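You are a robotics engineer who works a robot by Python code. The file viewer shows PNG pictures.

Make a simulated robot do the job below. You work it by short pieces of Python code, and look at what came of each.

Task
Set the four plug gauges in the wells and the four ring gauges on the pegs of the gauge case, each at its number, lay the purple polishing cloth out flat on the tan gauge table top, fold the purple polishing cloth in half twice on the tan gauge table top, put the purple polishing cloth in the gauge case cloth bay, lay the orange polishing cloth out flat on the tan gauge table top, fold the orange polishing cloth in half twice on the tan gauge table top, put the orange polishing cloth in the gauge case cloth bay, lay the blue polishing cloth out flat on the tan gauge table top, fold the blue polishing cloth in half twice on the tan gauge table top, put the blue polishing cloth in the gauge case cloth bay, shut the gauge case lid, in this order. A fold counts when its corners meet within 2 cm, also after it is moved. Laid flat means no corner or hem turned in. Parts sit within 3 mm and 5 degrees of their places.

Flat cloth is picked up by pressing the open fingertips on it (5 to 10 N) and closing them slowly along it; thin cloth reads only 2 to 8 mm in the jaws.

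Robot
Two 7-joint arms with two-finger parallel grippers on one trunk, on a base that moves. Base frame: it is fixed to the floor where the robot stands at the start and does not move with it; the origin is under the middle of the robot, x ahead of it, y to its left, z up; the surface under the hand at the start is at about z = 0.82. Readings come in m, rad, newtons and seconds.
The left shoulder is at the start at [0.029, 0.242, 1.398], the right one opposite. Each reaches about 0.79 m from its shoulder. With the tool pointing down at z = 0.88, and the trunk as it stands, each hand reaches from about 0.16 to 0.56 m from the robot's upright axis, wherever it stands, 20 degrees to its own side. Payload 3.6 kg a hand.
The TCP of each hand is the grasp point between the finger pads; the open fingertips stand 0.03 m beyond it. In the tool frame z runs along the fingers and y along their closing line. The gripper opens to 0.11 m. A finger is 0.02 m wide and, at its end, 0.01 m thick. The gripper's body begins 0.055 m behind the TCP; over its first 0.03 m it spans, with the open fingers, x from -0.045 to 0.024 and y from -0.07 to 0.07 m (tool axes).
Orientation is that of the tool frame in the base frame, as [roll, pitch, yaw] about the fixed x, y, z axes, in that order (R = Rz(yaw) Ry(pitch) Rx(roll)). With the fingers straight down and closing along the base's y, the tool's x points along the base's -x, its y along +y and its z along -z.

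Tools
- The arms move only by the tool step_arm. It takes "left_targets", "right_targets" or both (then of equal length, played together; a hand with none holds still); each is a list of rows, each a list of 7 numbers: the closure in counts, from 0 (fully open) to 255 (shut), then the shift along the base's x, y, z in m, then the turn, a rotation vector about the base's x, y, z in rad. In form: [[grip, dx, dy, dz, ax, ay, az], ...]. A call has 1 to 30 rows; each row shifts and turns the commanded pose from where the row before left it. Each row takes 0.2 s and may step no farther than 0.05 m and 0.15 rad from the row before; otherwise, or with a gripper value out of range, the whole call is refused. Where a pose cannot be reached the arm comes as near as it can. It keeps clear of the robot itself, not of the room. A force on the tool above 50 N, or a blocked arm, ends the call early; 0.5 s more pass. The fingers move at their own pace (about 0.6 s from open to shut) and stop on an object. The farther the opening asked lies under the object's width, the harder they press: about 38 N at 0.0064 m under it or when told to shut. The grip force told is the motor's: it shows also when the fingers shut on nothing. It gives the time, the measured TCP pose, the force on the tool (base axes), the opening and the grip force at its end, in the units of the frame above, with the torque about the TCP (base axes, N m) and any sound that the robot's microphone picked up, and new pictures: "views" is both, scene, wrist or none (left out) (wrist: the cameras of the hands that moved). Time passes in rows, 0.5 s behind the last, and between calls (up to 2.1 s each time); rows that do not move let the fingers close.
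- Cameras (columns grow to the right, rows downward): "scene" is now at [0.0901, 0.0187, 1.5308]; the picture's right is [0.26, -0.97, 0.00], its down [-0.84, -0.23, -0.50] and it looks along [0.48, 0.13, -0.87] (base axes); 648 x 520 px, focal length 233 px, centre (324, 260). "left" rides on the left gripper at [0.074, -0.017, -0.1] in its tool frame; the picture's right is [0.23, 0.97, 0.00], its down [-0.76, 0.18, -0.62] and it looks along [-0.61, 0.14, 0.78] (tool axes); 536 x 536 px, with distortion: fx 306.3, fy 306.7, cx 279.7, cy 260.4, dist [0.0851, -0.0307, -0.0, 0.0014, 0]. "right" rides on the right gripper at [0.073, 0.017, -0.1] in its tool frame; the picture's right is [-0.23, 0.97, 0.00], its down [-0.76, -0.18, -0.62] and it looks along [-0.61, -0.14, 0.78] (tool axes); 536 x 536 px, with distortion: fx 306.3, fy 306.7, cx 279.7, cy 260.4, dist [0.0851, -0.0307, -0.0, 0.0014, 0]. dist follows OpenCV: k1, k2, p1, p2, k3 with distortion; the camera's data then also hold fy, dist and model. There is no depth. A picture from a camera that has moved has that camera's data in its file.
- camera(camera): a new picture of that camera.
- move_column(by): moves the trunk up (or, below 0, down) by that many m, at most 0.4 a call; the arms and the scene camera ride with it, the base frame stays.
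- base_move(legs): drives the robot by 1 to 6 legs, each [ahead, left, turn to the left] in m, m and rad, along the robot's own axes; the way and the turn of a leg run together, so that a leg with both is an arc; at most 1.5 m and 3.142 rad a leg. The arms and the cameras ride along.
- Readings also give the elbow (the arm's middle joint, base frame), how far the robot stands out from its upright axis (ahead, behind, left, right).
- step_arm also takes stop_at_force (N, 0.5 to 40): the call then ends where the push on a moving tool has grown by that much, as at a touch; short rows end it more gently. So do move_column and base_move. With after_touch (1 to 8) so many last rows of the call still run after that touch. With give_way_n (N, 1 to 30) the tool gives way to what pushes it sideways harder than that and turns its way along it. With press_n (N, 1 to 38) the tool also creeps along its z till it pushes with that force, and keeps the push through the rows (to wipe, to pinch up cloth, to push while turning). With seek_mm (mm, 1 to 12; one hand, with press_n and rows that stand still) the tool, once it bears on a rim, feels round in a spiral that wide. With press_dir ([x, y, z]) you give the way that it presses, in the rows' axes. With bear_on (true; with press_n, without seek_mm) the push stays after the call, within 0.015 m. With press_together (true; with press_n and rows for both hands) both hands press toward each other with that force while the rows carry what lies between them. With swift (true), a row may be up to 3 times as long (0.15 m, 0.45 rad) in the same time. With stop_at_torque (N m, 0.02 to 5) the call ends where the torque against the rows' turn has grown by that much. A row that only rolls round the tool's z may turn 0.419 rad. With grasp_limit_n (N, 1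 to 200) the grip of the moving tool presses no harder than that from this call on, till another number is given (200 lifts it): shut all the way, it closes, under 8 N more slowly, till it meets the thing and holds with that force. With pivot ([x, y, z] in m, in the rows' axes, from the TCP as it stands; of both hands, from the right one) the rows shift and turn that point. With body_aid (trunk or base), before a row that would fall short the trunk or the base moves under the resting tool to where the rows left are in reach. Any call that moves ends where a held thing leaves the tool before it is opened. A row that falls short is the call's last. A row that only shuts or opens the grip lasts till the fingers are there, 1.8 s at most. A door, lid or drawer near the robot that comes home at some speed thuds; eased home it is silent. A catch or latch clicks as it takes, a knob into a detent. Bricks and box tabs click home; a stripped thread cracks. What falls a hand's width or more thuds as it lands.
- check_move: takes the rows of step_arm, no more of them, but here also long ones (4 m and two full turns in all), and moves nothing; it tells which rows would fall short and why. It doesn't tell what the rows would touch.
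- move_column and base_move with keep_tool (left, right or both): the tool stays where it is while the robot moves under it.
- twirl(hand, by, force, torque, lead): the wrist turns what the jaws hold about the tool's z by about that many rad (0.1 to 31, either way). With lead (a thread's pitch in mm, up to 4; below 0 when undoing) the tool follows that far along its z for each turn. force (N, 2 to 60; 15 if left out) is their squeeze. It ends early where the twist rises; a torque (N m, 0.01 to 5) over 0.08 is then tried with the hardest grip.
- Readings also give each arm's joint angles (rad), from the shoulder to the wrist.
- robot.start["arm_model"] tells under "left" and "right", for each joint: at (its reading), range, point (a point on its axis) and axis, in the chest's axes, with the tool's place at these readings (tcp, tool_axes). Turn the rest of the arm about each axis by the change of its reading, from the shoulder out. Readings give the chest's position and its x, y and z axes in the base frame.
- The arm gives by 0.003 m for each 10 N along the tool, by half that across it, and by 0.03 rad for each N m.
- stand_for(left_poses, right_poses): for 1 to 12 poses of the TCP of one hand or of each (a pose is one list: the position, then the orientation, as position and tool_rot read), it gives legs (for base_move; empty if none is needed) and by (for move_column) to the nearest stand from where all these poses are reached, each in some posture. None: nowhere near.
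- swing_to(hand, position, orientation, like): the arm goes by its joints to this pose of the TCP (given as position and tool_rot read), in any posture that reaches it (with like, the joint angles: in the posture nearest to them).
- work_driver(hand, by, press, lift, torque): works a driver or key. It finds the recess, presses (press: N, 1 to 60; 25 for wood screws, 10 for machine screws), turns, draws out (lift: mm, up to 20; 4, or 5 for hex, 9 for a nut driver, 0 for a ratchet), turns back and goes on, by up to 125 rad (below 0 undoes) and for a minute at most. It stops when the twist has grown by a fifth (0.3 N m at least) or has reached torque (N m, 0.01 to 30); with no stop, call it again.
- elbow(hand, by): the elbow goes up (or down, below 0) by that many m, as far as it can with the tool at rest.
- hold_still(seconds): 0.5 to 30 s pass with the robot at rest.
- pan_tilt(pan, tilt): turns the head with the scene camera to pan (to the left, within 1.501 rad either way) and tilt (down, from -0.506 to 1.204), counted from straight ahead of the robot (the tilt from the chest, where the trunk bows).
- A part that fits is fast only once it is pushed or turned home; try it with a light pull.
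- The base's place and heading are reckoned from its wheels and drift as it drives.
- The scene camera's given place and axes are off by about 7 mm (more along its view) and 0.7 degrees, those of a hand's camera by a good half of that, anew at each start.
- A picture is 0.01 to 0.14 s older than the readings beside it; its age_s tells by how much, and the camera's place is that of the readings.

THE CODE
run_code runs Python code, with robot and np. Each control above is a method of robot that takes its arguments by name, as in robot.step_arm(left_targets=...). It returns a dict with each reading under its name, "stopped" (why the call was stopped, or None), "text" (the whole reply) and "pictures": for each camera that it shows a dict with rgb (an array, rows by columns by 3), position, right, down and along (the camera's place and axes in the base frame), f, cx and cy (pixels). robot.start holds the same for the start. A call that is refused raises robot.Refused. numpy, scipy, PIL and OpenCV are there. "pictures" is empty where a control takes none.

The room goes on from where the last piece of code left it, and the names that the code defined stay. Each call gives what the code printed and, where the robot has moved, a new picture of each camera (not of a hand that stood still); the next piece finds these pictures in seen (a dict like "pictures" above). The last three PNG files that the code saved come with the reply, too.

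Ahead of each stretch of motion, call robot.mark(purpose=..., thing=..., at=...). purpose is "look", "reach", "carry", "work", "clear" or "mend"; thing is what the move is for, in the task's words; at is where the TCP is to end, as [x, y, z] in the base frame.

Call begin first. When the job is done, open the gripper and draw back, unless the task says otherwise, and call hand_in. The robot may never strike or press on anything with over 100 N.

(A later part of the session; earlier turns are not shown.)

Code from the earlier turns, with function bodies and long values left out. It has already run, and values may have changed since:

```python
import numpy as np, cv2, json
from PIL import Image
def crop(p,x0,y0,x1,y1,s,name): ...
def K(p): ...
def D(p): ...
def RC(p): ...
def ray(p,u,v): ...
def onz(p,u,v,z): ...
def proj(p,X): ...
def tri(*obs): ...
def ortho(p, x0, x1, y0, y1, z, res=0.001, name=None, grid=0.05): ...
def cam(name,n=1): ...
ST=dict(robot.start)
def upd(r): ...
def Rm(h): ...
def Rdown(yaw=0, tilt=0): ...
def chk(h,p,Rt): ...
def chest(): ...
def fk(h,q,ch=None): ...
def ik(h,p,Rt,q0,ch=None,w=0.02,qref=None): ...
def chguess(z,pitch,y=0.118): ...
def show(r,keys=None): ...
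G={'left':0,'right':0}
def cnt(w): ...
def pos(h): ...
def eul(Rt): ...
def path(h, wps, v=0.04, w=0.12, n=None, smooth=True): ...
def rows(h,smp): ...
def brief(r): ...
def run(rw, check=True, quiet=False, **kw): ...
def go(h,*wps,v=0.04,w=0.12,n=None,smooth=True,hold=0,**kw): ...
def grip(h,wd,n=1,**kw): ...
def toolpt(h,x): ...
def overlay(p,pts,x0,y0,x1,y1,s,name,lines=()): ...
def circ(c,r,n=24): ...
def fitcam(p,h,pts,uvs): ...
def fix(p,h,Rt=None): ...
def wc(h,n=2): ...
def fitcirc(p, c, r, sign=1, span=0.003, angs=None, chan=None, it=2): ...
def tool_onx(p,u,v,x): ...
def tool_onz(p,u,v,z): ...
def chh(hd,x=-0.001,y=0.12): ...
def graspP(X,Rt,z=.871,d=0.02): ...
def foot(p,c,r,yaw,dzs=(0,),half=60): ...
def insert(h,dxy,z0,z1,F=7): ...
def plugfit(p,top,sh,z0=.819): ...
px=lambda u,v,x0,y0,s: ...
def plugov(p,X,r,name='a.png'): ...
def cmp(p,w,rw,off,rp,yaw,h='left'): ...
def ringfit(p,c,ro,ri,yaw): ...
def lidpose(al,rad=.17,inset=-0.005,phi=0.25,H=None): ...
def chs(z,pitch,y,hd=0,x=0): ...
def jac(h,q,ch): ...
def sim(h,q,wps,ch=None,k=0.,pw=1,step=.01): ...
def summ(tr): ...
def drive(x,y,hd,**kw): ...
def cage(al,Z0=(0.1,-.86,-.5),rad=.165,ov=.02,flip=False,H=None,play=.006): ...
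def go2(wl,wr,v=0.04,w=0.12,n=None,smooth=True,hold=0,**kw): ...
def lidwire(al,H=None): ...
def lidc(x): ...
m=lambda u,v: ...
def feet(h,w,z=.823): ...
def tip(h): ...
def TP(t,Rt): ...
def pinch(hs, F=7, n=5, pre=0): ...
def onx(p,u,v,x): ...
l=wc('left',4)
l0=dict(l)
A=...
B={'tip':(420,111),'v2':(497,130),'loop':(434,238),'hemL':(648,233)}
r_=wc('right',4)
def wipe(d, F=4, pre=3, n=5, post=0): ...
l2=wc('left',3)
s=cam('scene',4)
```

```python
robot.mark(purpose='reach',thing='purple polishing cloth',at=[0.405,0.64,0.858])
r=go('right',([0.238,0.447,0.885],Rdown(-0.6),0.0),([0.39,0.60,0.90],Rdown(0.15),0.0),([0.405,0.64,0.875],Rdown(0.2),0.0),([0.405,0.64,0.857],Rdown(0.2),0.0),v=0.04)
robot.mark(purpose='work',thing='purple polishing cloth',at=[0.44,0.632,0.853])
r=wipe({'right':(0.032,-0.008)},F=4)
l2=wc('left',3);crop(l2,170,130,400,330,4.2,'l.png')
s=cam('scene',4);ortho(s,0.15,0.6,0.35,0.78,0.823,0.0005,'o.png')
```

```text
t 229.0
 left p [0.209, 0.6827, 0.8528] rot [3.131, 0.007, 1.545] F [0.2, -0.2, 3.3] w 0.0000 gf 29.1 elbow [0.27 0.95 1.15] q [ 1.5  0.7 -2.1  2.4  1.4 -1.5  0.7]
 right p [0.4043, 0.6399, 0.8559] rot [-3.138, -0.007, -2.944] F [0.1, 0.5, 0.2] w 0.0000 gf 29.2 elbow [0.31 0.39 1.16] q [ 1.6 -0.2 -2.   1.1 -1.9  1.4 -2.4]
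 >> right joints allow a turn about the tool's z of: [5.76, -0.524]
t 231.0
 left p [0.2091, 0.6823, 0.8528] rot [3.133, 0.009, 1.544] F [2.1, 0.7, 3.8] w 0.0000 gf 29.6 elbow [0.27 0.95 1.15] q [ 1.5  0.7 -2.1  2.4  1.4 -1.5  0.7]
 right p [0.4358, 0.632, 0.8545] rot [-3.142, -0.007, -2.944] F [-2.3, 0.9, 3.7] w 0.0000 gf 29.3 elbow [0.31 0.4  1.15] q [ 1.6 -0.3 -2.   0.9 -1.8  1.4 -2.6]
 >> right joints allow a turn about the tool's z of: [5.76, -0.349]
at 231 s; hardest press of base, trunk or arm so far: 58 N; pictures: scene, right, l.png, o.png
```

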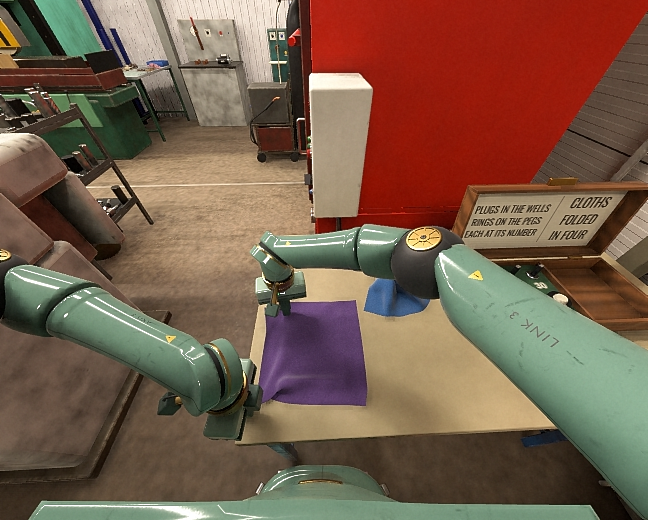

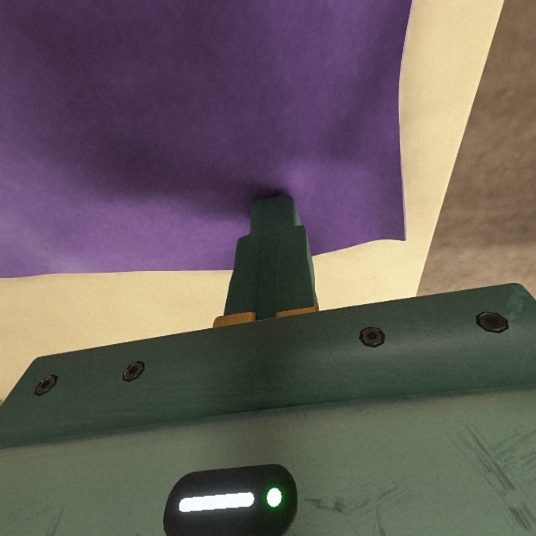

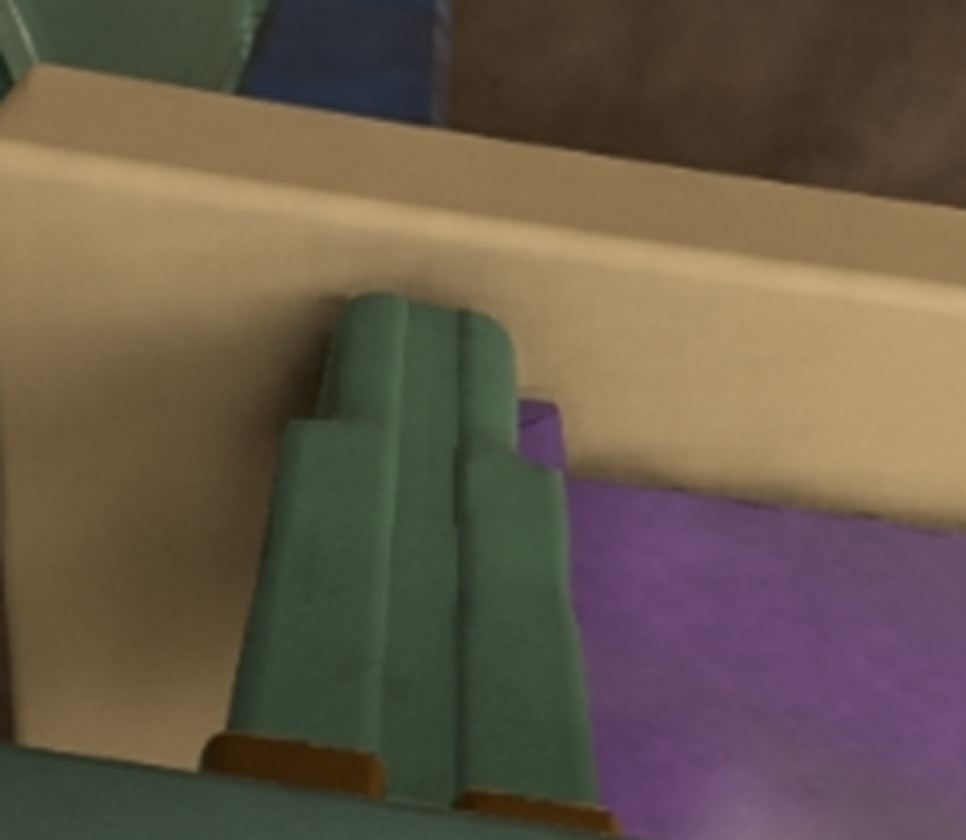

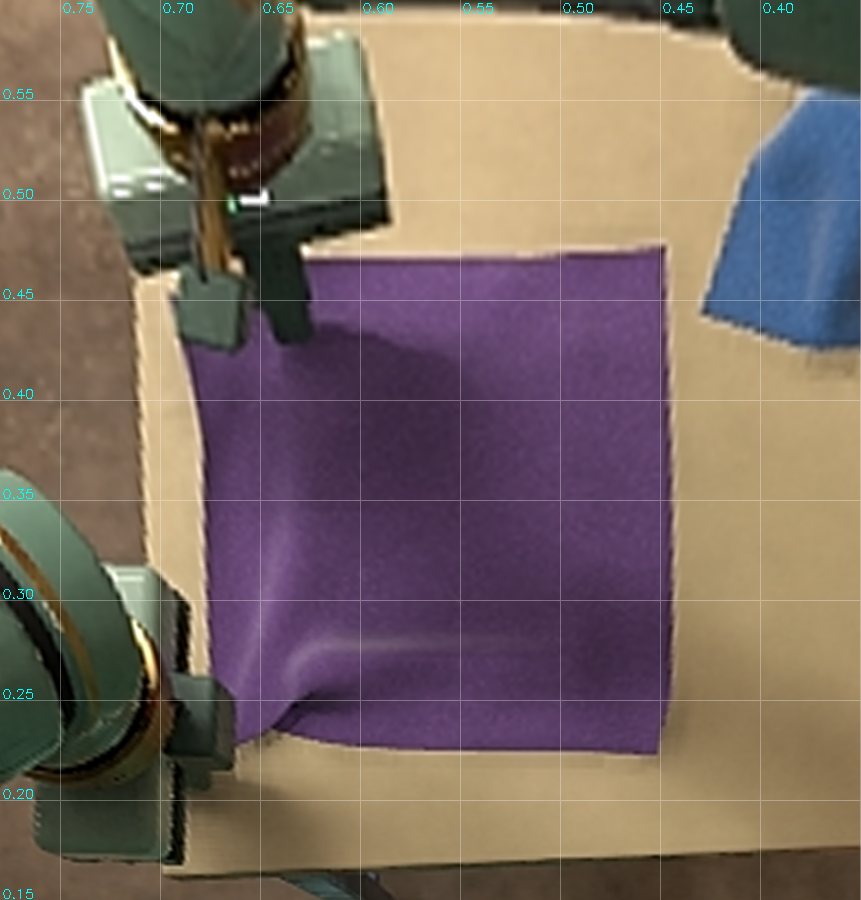

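```python
robot.mark(purpose='clear',thing='purple polishing cloth',at=[0.222,0.665,0.89])
r=go2([([0.209,0.683,0.875],Rdown(-1.6),0.0),([0.222,0.665,0.89],Rdown(-1.6),0.06)],[([0.434,0.632,0.885],Rdown(0.2),0.0),([0.36,0.50,0.91],Rdown(-0.3),0.03),([0.27,0.43,0.91],Rdown(-0.7),0.04)],v=0.04)
l2=wc('left',5);crop(l2,170,110,400,310,4.2,'l.png')
s=cam('scene',4);ortho(s,0.15,0.6,0.35,0.78,0.823,0.0005,'o.png')
ortho(l2,0.18,0.34,0.58,0.73,0.824,0.0002,'o2.png',0.02)
```

```text
t 233.7
 left p [0.2218, 0.6654, 0.8888] rot [-3.136, -0.007, 1.546] F [-0.1, 0.3, 0.4] w 0.0601 gf 0.0 elbow [0.29 0.93 1.18] q [ 1.6  0.6 -2.1  2.4  1.6 -1.5  0.8]
 right p [0.2707, 0.4294, 0.9086] rot [3.141, 0.003, 2.442] F [0.4, 0.4, 0.3] w 0.0400 gf 0.1 elbow [0.3  0.17 1.21] q [ 1.8  0.5 -2.1  2.3 -2.2  1.4 -1. ]
 >> left joints allow a turn about the tool's z of: [3.665, -2.094]
 >> right joints allow a turn about the tool's z of: [4.538, -2.269]
at 234 s; hardest press of base, trunk or arm so far: 58 N; pictures: scene, right, left, l.png, o.png, o2.png
```

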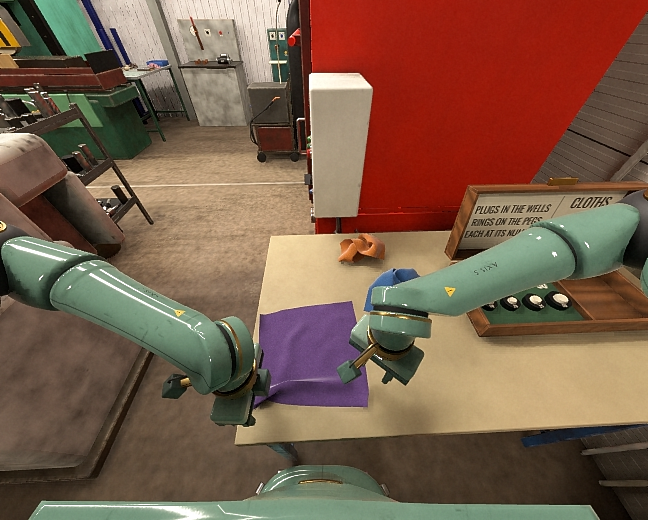

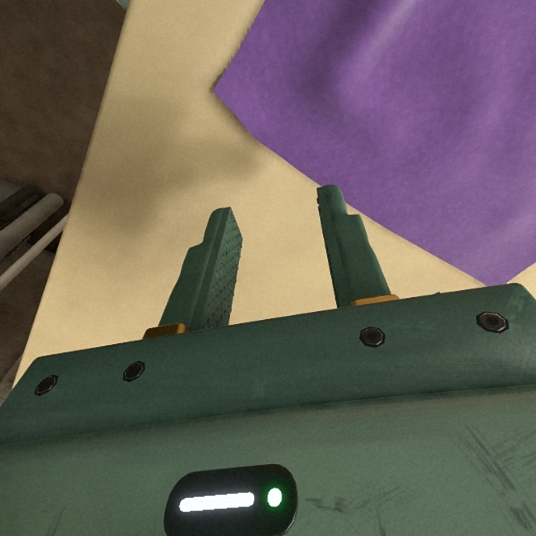

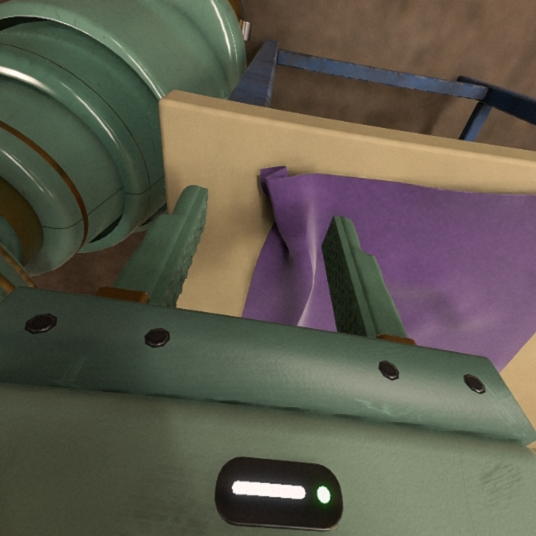

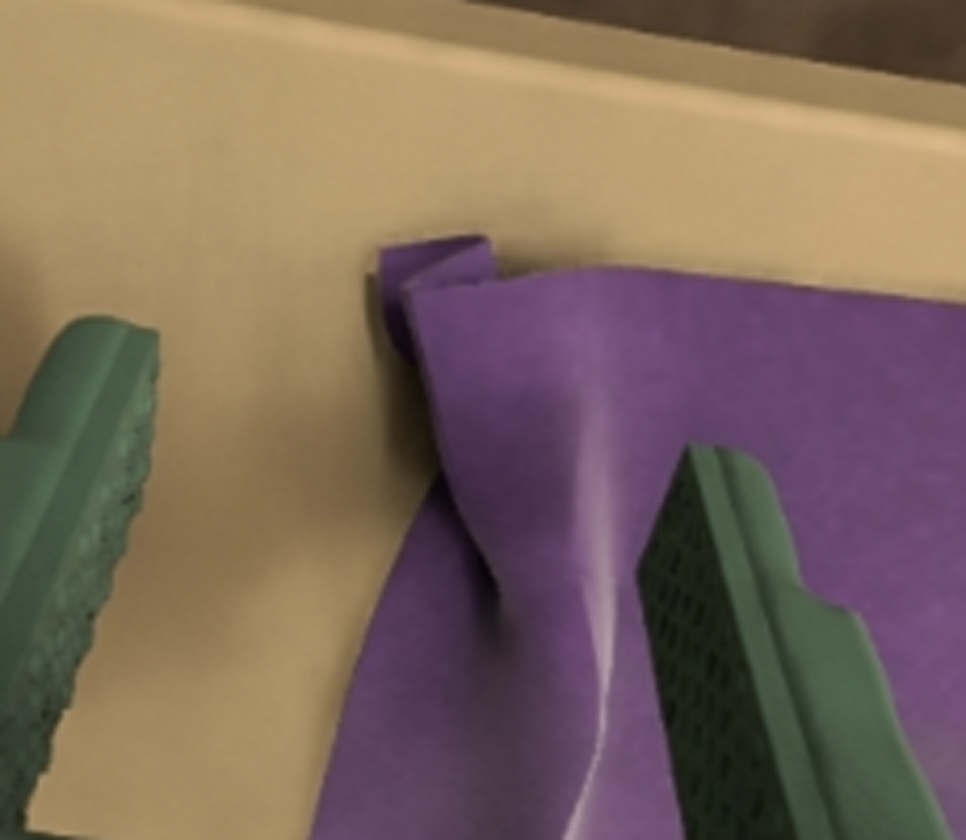

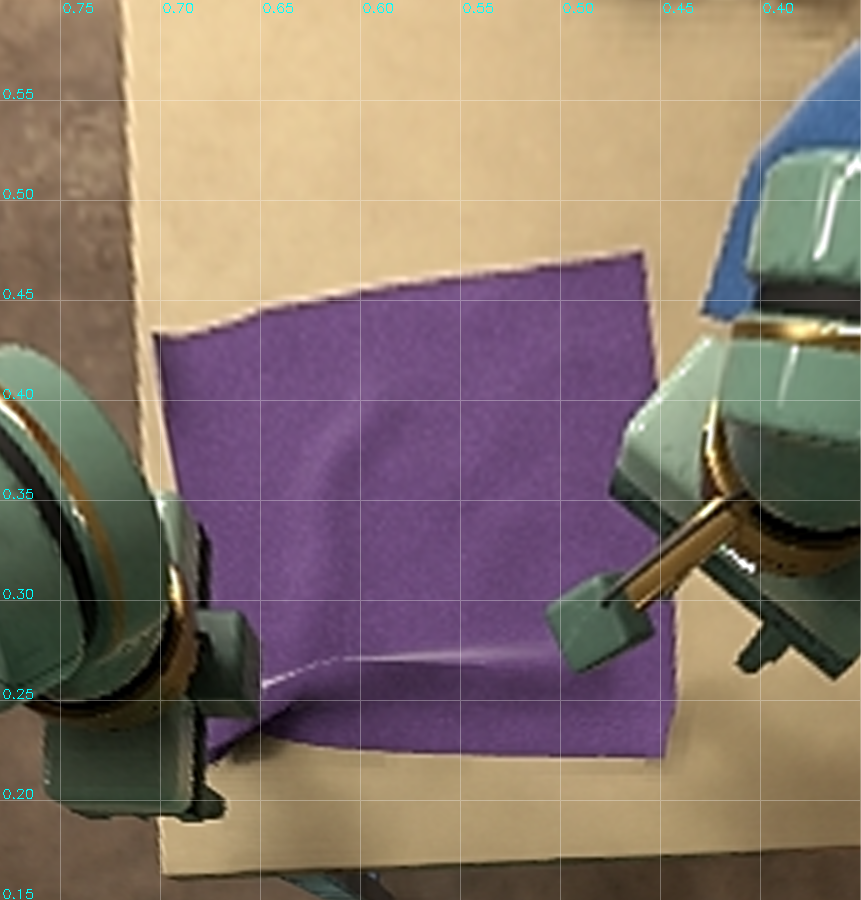

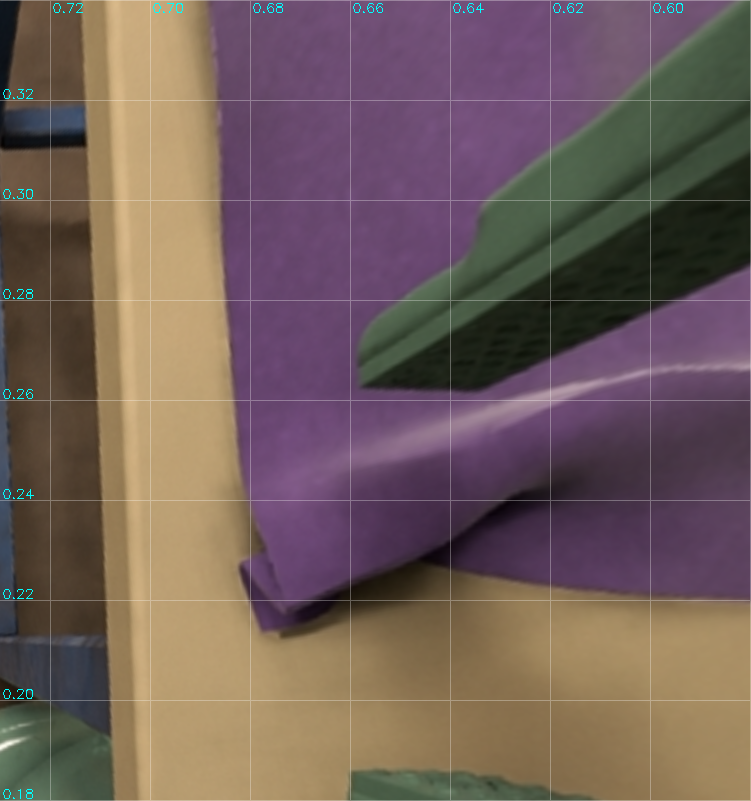

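```python
robot.mark(purpose='reach',thing='purple polishing cloth',at=[0.226,0.674,0.868])
r=go('left',([0.2255,0.673,0.869],Rdown(-1.3),0.024),v=0.02)
l3=wc('left',6);overlay(l3,[],220,160,340,270,8,'l.png',feet('left',ST['left_width'],0.824))
```

```text
t 234.7
 left p [0.2255, 0.6741, 0.8689] rot [3.142, 0.004, 1.839] F [0.1, 0.2, -0.3] w 0.0239 gf 0.0 elbow [0.28 0.94 1.16] q [ 1.6  0.6 -2.1  2.4  1.5 -1.5  1. ]
 right p [0.2709, 0.4298, 0.9087] rot [-3.141, 0.004, 2.444] F [0.2, 0.4, 0.2] w 0.0400 gf 0.1 elbow [0.3  0.17 1.21] q [ 1.8  0.5 -2.1  2.3 -2.2  1.4 -1. ]
 >> left joints allow a turn about the tool's z of: [4.014, -1.92]
at 235 s; hardest press of base, trunk or arm so far: 58 N; pictures: scene, left, l.png
```

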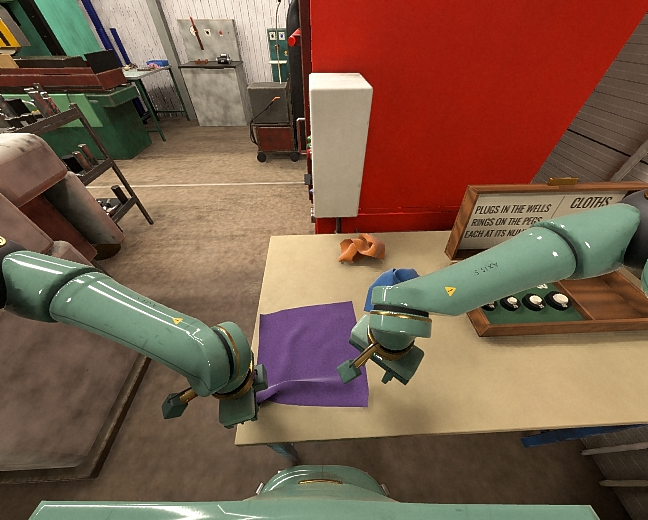

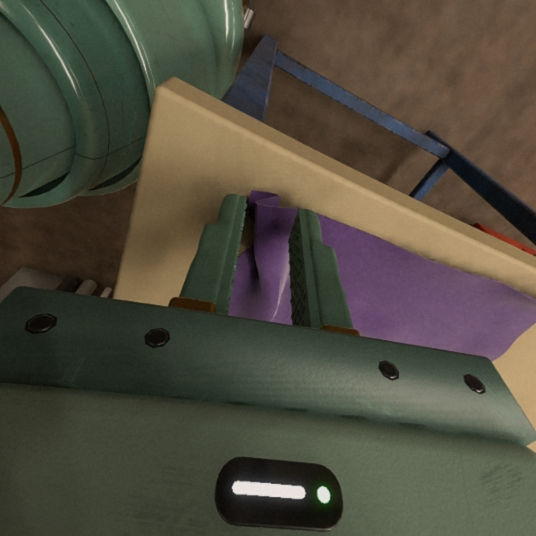

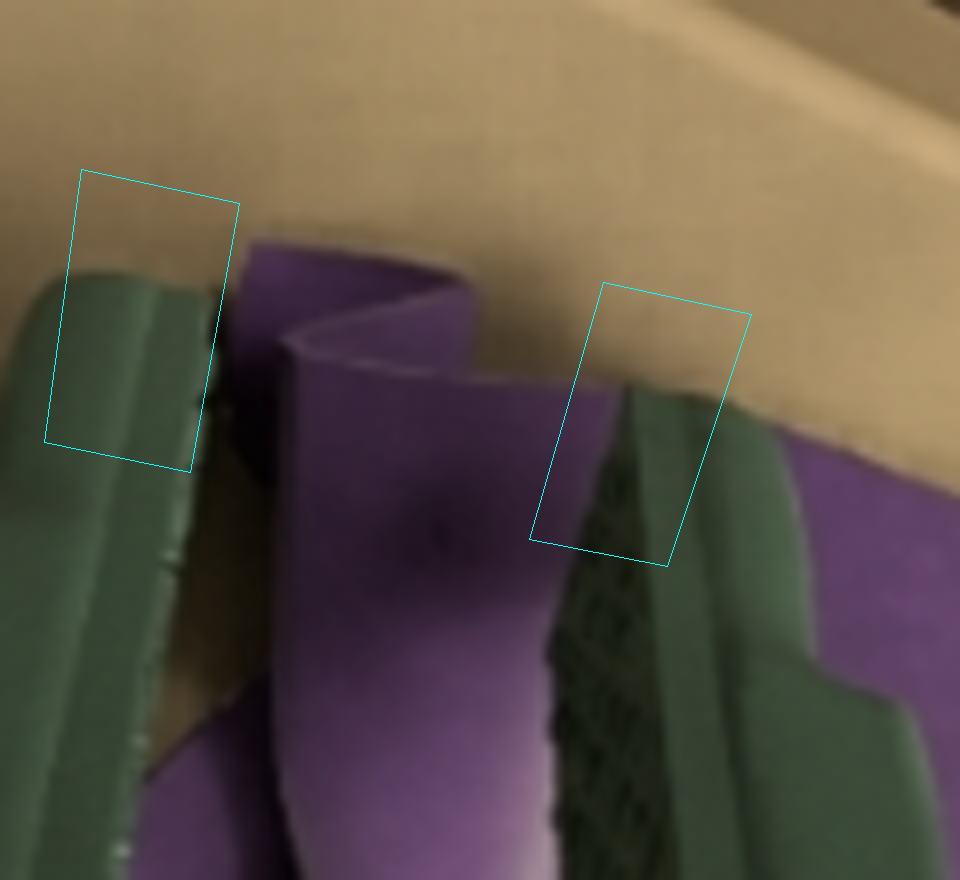

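```python
for k,a,b in [('tip',(380,248),(250,241)),('fold',(405,288),(283,342)),('v2',(490,238),(473,285)),('nh',(415,365),(270,487)),('nh2',(440,470),(272,668))]:
    P,e=tri((l2,*px(*a,170,110,4.2)),(l3,*px(*b,220,160,8)))
    print(k,P,e,(Rm('left').inv().apply(P-pos('left')) if hasattr(Rm('left'),'inv') else Rm('left').T@(P-pos('left'))).round(4))
# where the fingers' inner front corners really are, in the tool frame
for b in [(213,296),(628,385)]:
    P=onz(l3,*px(*b,220,160,8),pos('left')[2]-0.03);print(P,Rm('left').inv().apply(P-pos('left')).round(4))
crop(l3,220,160,340,270,8,'l.png')
im=np.array(Image.open('l.png')).astype(float);Image.fromarray(np.clip(255*(im/160)**0.6,0,255).astype(np.uint8)).save('l.png')
```

```text
tip [0.2139 0.6755 0.8179] [0.0001, 0.0001] [ 0.0046 -0.0108  0.051 ]
fold [0.2179 0.6732 0.8244] [0.0, 0.0] [ 0.0014 -0.0075  0.0445]
v2 [0.2282 0.6803 0.8189] [0.0001, 0.0001] [0.0054 0.0043 0.0499]
nh [0.2213 0.664  0.8269] [0.0003, 0.0003] [-0.0085 -0.0068  0.0421]
nh2 [0.2287 0.6465 0.8223] [0.0011, 0.0011] [-0.0273 -0.0042  0.0468]
[0.2105 0.6813 0.8389] [ 0.0111 -0.0126  0.03  ]
[0.2347 0.6879 0.8389] [0.0109 0.0126 0.03  ]
at 235 s; hardest press of base, trunk or arm so far: 58 N; pictures: l.png
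```

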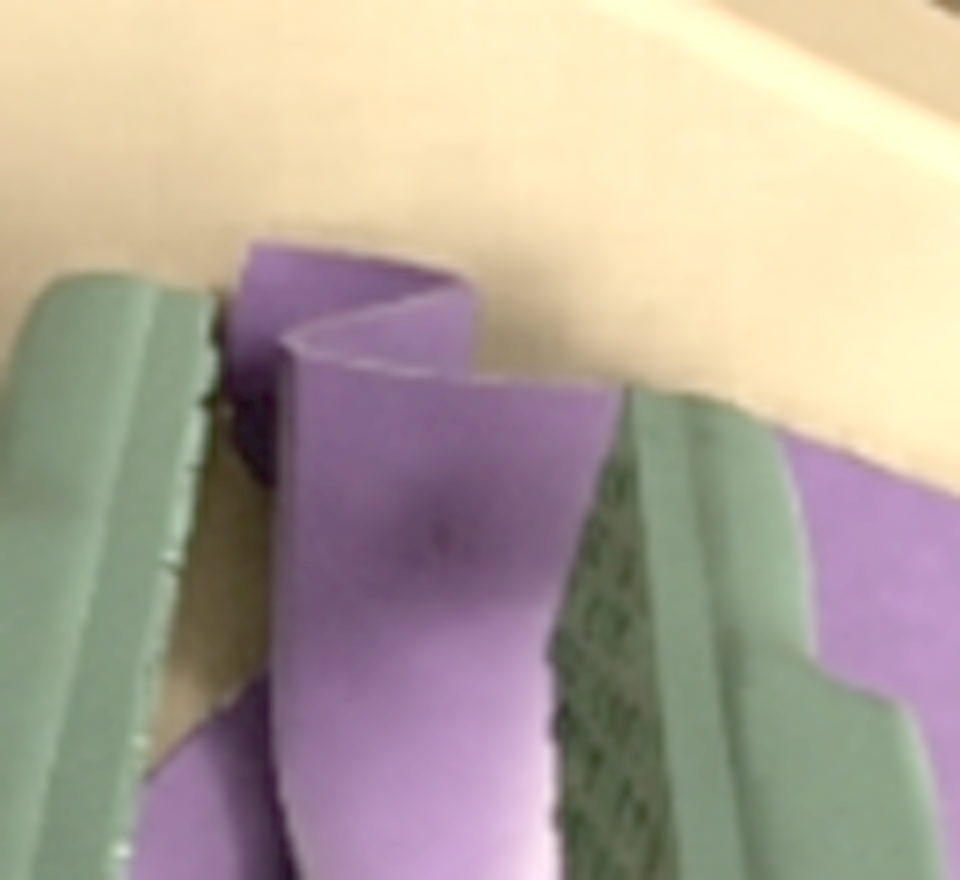

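```python
robot.mark(purpose='work',thing='purple polishing cloth',at=[0.238,0.672,0.853])
r=go('left',([0.2378,0.672,0.866],Rdown(-1.57),0.04),([0.2378,0.672,0.858],Rdown(-1.57),0.04),v=0.008,w=0.08)
l4=wc('left',6);crop(l4,200,160,340,280,7,'l.png')
im=np.array(Image.open('l.png')).astype(float);Image.fromarray(np.clip(255*(im/160)**0.6,0,255).astype(np.uint8)).save('l.png')
```

```text
t 236.2
 left p [0.238, 0.6714, 0.8583] rot [3.137, 0.0, 1.571] F [-0.1, 0.0, 0.3] w 0.0400 gf 0.0 elbow [0.28 0.94 1.16] q [ 1.6  0.6 -2.1  2.3  1.5 -1.5  0.7]
 right p [0.2709, 0.4297, 0.9086] rot [-3.141, 0.004, 2.444] F [0.2, 0.3, 0.2] w 0.0400 gf 0.0 elbow [0.3  0.17 1.21] q [ 1.8  0.5 -2.1  2.3 -2.2  1.4 -1. ]
 >> left joints allow a turn about the tool's z of: [3.665, -2.269]
at 236 s; hardest press of base, trunk or arm so far: 58 N; pictures: scene, left, l.png
```

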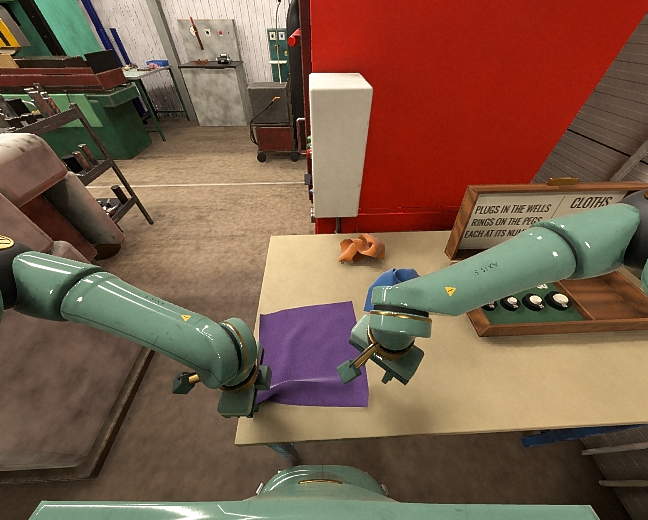

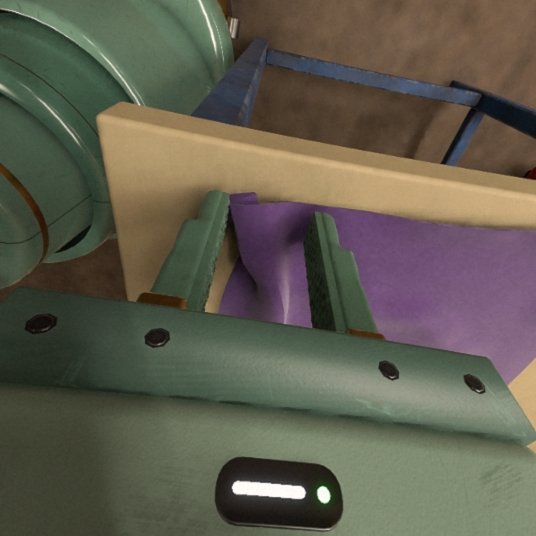

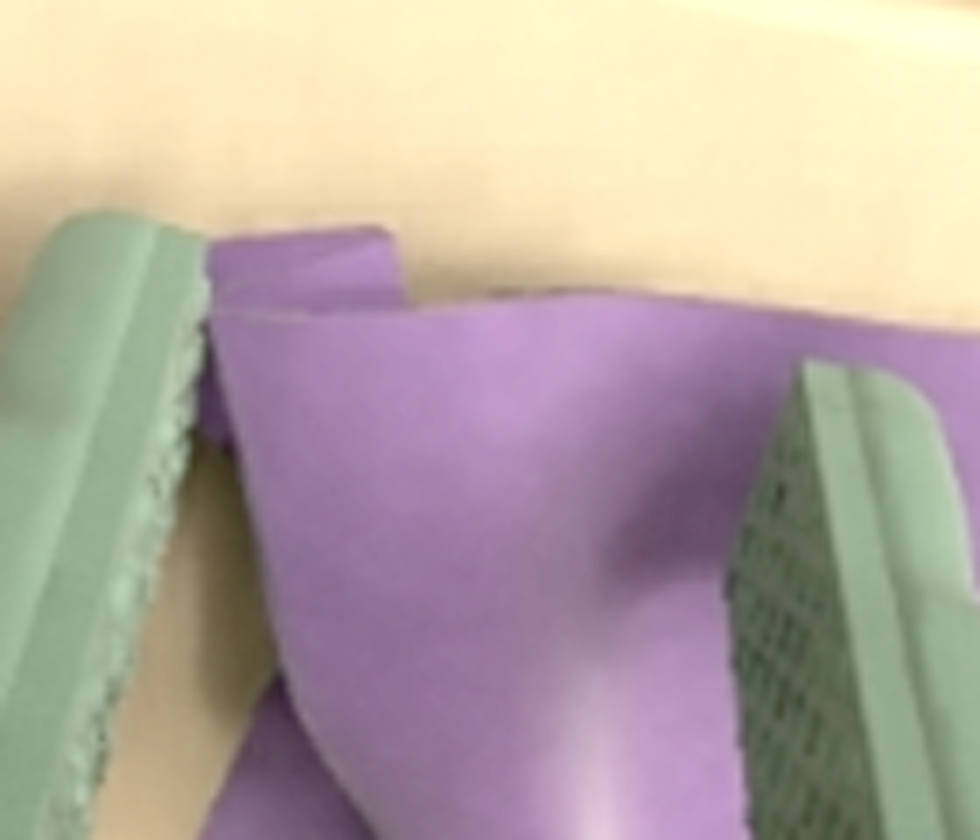

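```python
def spread(h,w1,F=8,pre=4,n=7):
    return run({h:[[G[h],0,0,0,0,0,0]]*pre+[[float(g),0,0,-1e-4,0,0,0] for g in np.linspace(G[h],cnt(w1),n+1)[1:]]},check=False,press_n=F)
r=spread('left',0.076)
l4=wc('left',6);crop(l4,170,140,370,300,5,'l.png')
im=np.array(Image.open('l.png')).astype(float);Image.fromarray(np.clip(255*(im/200)**0.7,0,255).astype(np.uint8)).save('l.png')
```

```text
t 239.1
 left p [0.2375, 0.6707, 0.8523] rot [3.135, 0.003, 1.567] F [-1.6, 1.8, 10.2] w 0.0762 gf 0.1 elbow [0.28 0.94 1.15] q [ 1.5  0.6 -2.1  2.3  1.4 -1.5  0.7]
 right p [0.2705, 0.4296, 0.9088] rot [-3.141, 0.004, 2.444] F [0.2, 0.1, 0.2] w 0.0400 gf 0.0 elbow [0.3  0.17 1.21] q [ 1.8  0.5 -2.1  2.3 -2.2  1.4 -1. ]
 >> left joints allow a turn about the tool's z of: [3.84, -2.269]
at 239 s; hardest press of base, trunk or arm so far: 58 N; pictures: scene, left, l.png
```

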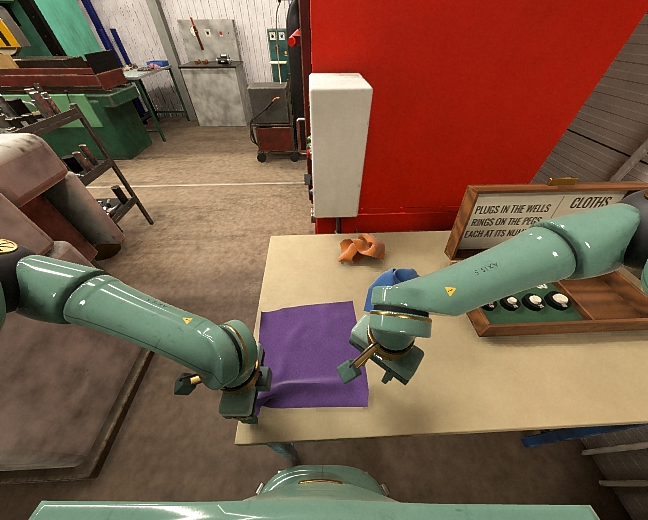

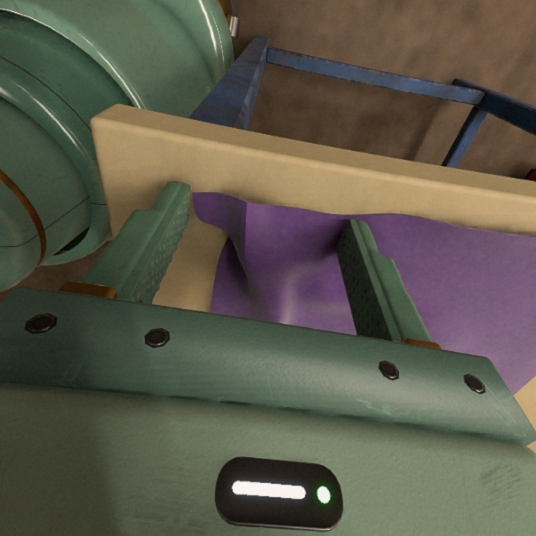

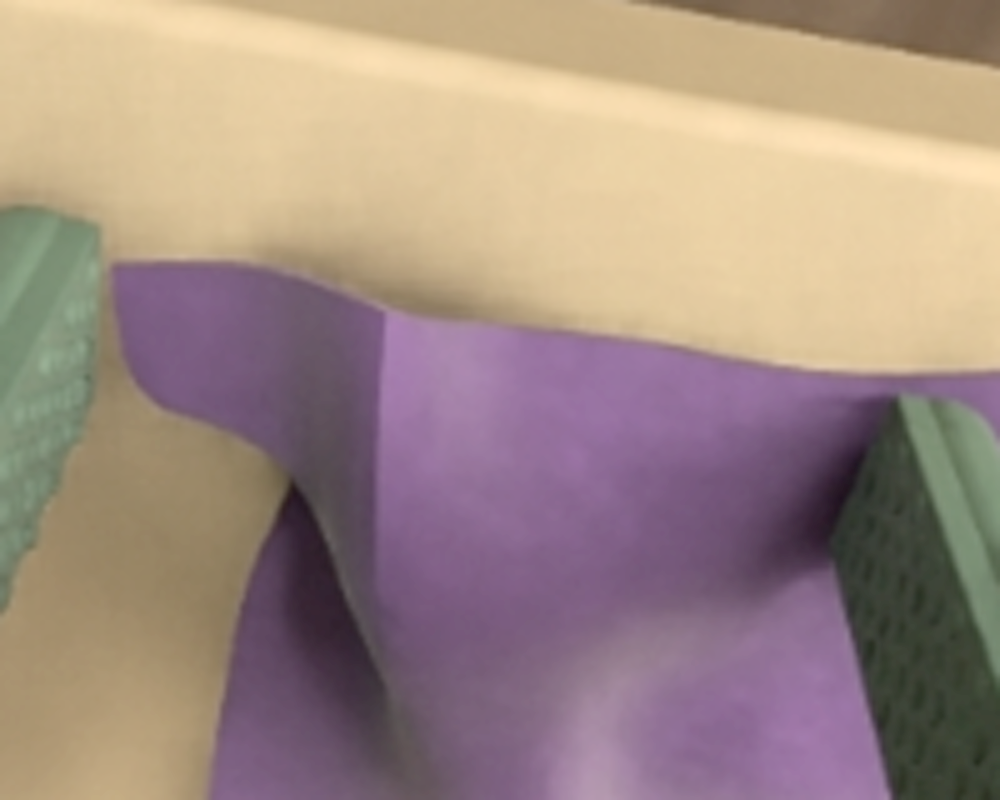

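```python
robot.mark(purpose='reach',thing='purple polishing cloth',at=[0.222,0.648,0.88])
r=go('left',([0.2375,0.671,0.872],Rdown(-1.57),0.076),([0.228,0.655,0.885],Rdown(-0.8),0.06),([0.222,0.648,0.88],Rdown(-0.15),0.05),v=0.02,w=0.14)
l5=wc('left',6);crop(l5,190,130,390,290,5,'l.png')
im=np.array(Image.open('l.png')).astype(float);Image.fromarray(np.clip(255*(im/200)**0.7,0,255).astype(np.uint8)).save('l.png')
ortho(l5,0.18,0.34,0.58,0.73,0.822,0.0002,'o2.png',0.02)
```

```text
t 242.2
 left p [0.2231, 0.6484, 0.8766] rot [-3.136, -0.007, 2.993] F [0.0, 0.1, 0.0] w 0.0512 gf 0.0 elbow [0.3  0.91 1.16] q [ 1.6  0.5 -2.1  2.4  1.5 -1.5  2.2]
 right p [0.2709, 0.4297, 0.9086] rot [-3.141, 0.004, 2.444] F [0.2, 0.3, 0.3] w 0.0400 gf 0.1 elbow [0.3  0.17 1.21] q [ 1.8  0.5 -2.1  2.3 -2.2  1.4 -1. ]
 >> left joints allow a turn about the tool's z of: [5.236, -0.698]
at 242 s; hardest press of base, trunk or arm so far: 58 N; pictures: scene, left, l.png, o2.png
```

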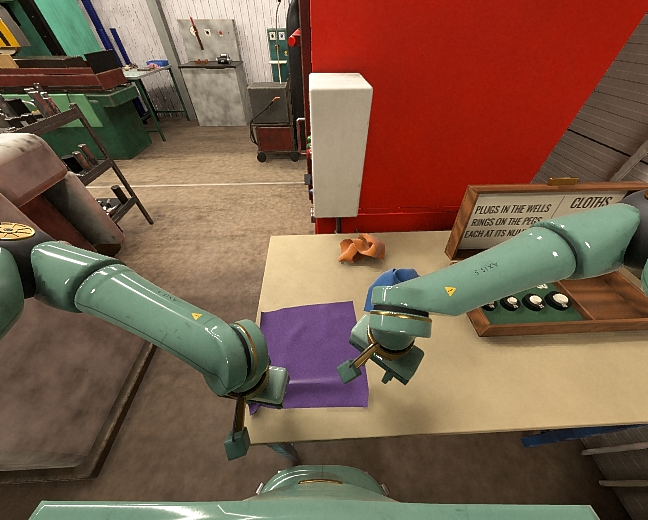

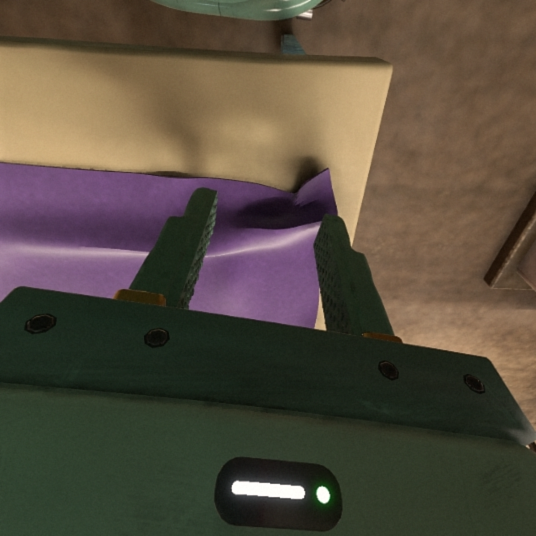

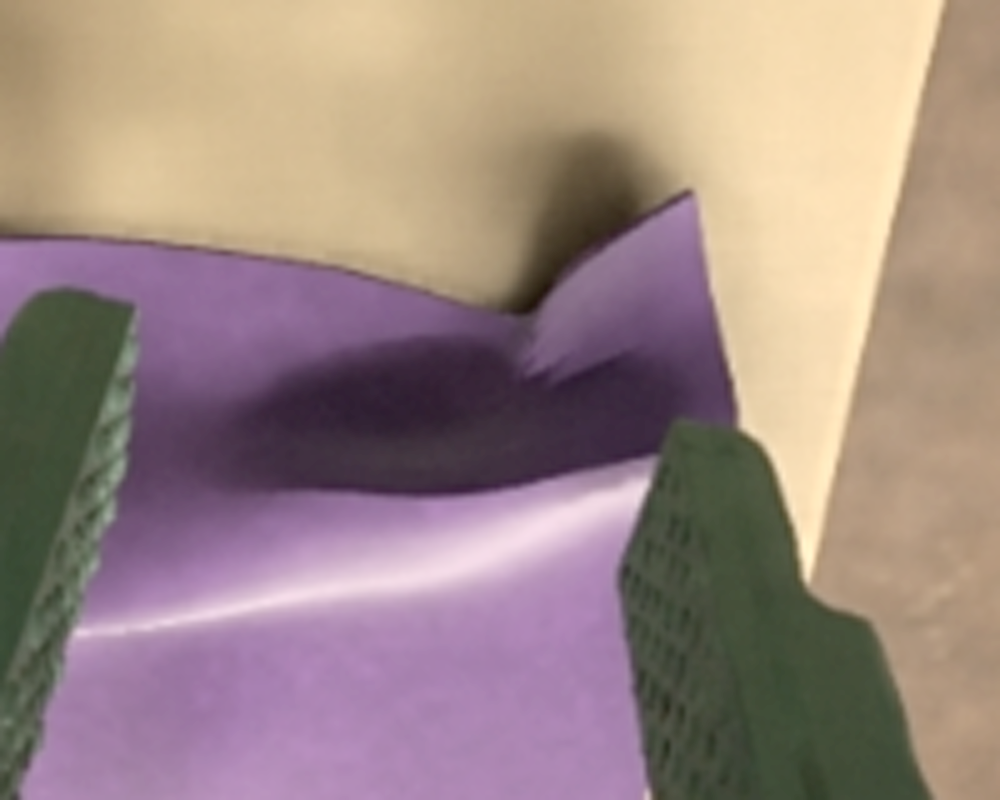

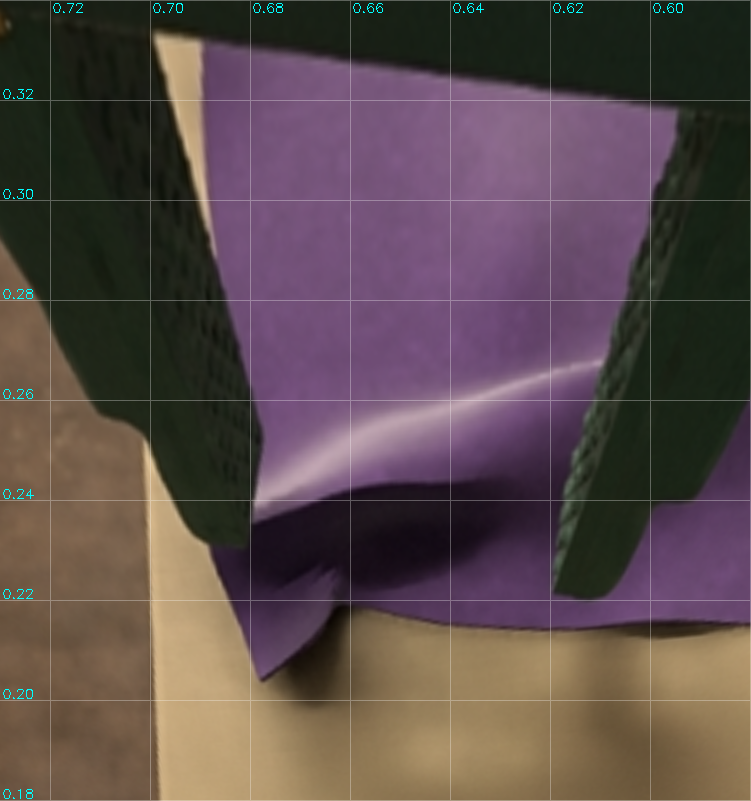

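```python
robot.mark(purpose='work',thing='purple polishing cloth',at=[0.219,0.642,0.853])
r=go2([([0.2186,0.652,0.868],Rdown(0.2),0.05),([0.2186,0.652,0.858],Rdown(0.2),0.05)],[([0.24,0.459,0.875],Rdown(-0.7),0.0),([0.237,0.46,0.857],Rdown(-0.7),0.0)],v=0.02,w=0.1,quiet=True)
l5=wc('left',6);crop(l5,190,130,390,290,5,'l.png')
im=np.array(Image.open('l.png')).astype(float);Image.fromarray(np.clip(255*(im/200)**0.7,0,255).astype(np.uint8)).save('l.png')
```

```text
at 244 s; hardest press of base, trunk or arm so far: 58 N; pictures: scene, right, left, l.png
```

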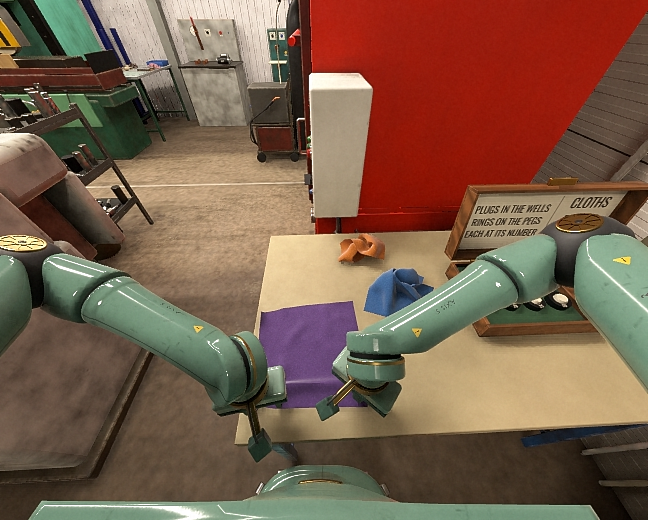

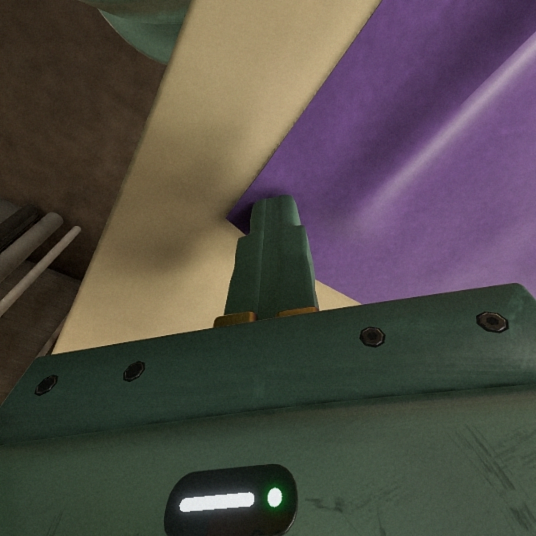

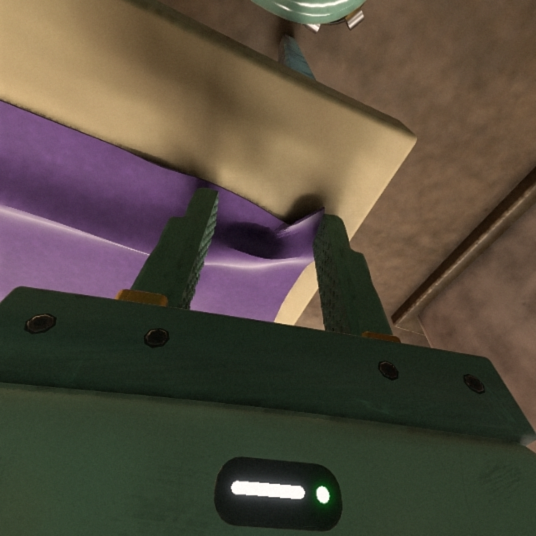

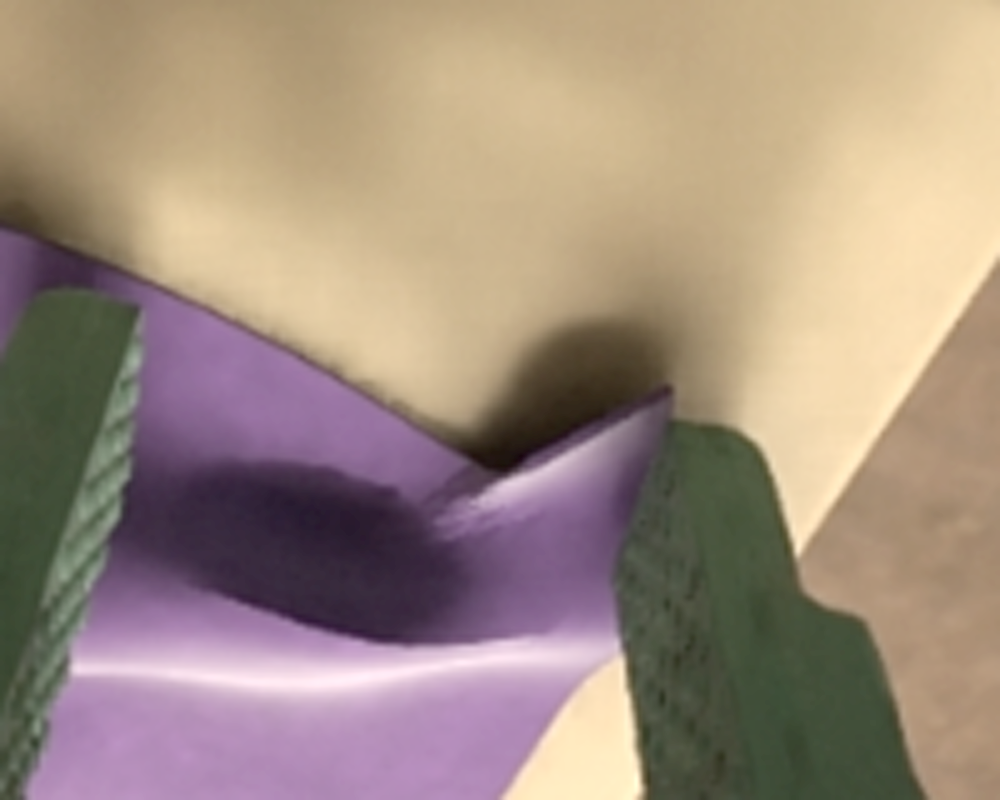

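```python
r=go('left',([0.2165,0.6505,0.865],Rdown(0.2),0.05),([0.2145,0.649,0.858],Rdown(0.2),0.05),v=0.008,quiet=True)
n=7
gl=np.linspace(G['left'],cnt(0.078),n+1)[1:]
rl=[[G['left'],0,0,0,0,0,0]]*4+[[float(g),0.0015/n,-0.010/n,0,0,0,0] for g in gl]
rr=[[255.,0,0,0,0,0,0]]*4+[[255.,0,-0.024/n,0,0,0,0]]*n
r=run({'left':rl,'right':rr},check=False,press_n=7)
l5=wc('left',6);crop(l5,170,130,390,300,4.5,'l.png')
im=np.array(Image.open('l.png')).astype(float);Image.fromarray(np.clip(255*(im/200)**0.7,0,255).astype(np.uint8)).save('l.png')
s=cam('scene',4);ortho(s,0.15,0.6,0.35,0.78,0.823,0.0005,'o.png')
```

```text
t 248.2
 left p [0.2159, 0.6391, 0.852] rot [-3.133, 0.002, -2.939] F [0.1, 0.9, 6.0] w 0.0780 gf 0.0 elbow [0.3  0.9  1.14] q [ 1.5  0.5 -2.1  2.3  1.4 -1.5  2.6]
 right p [0.2367, 0.4379, 0.8526] rot [3.14, 0.003, 2.447] F [0.2, 2.2, 6.8] w 0.0000 gf 29.7 elbow [0.31 0.19 1.17] q [ 1.6  0.4 -2.1  2.3 -2.4  1.4 -0.9]
 >> left joints allow a turn about the tool's z of: [5.76, -0.349]
 >> right joints allow a turn about the tool's z of: [4.363, -2.618]
at 248 s; hardest press of base, trunk or arm so far: 58 N; pictures: scene, right, left, l.png, o.png
```

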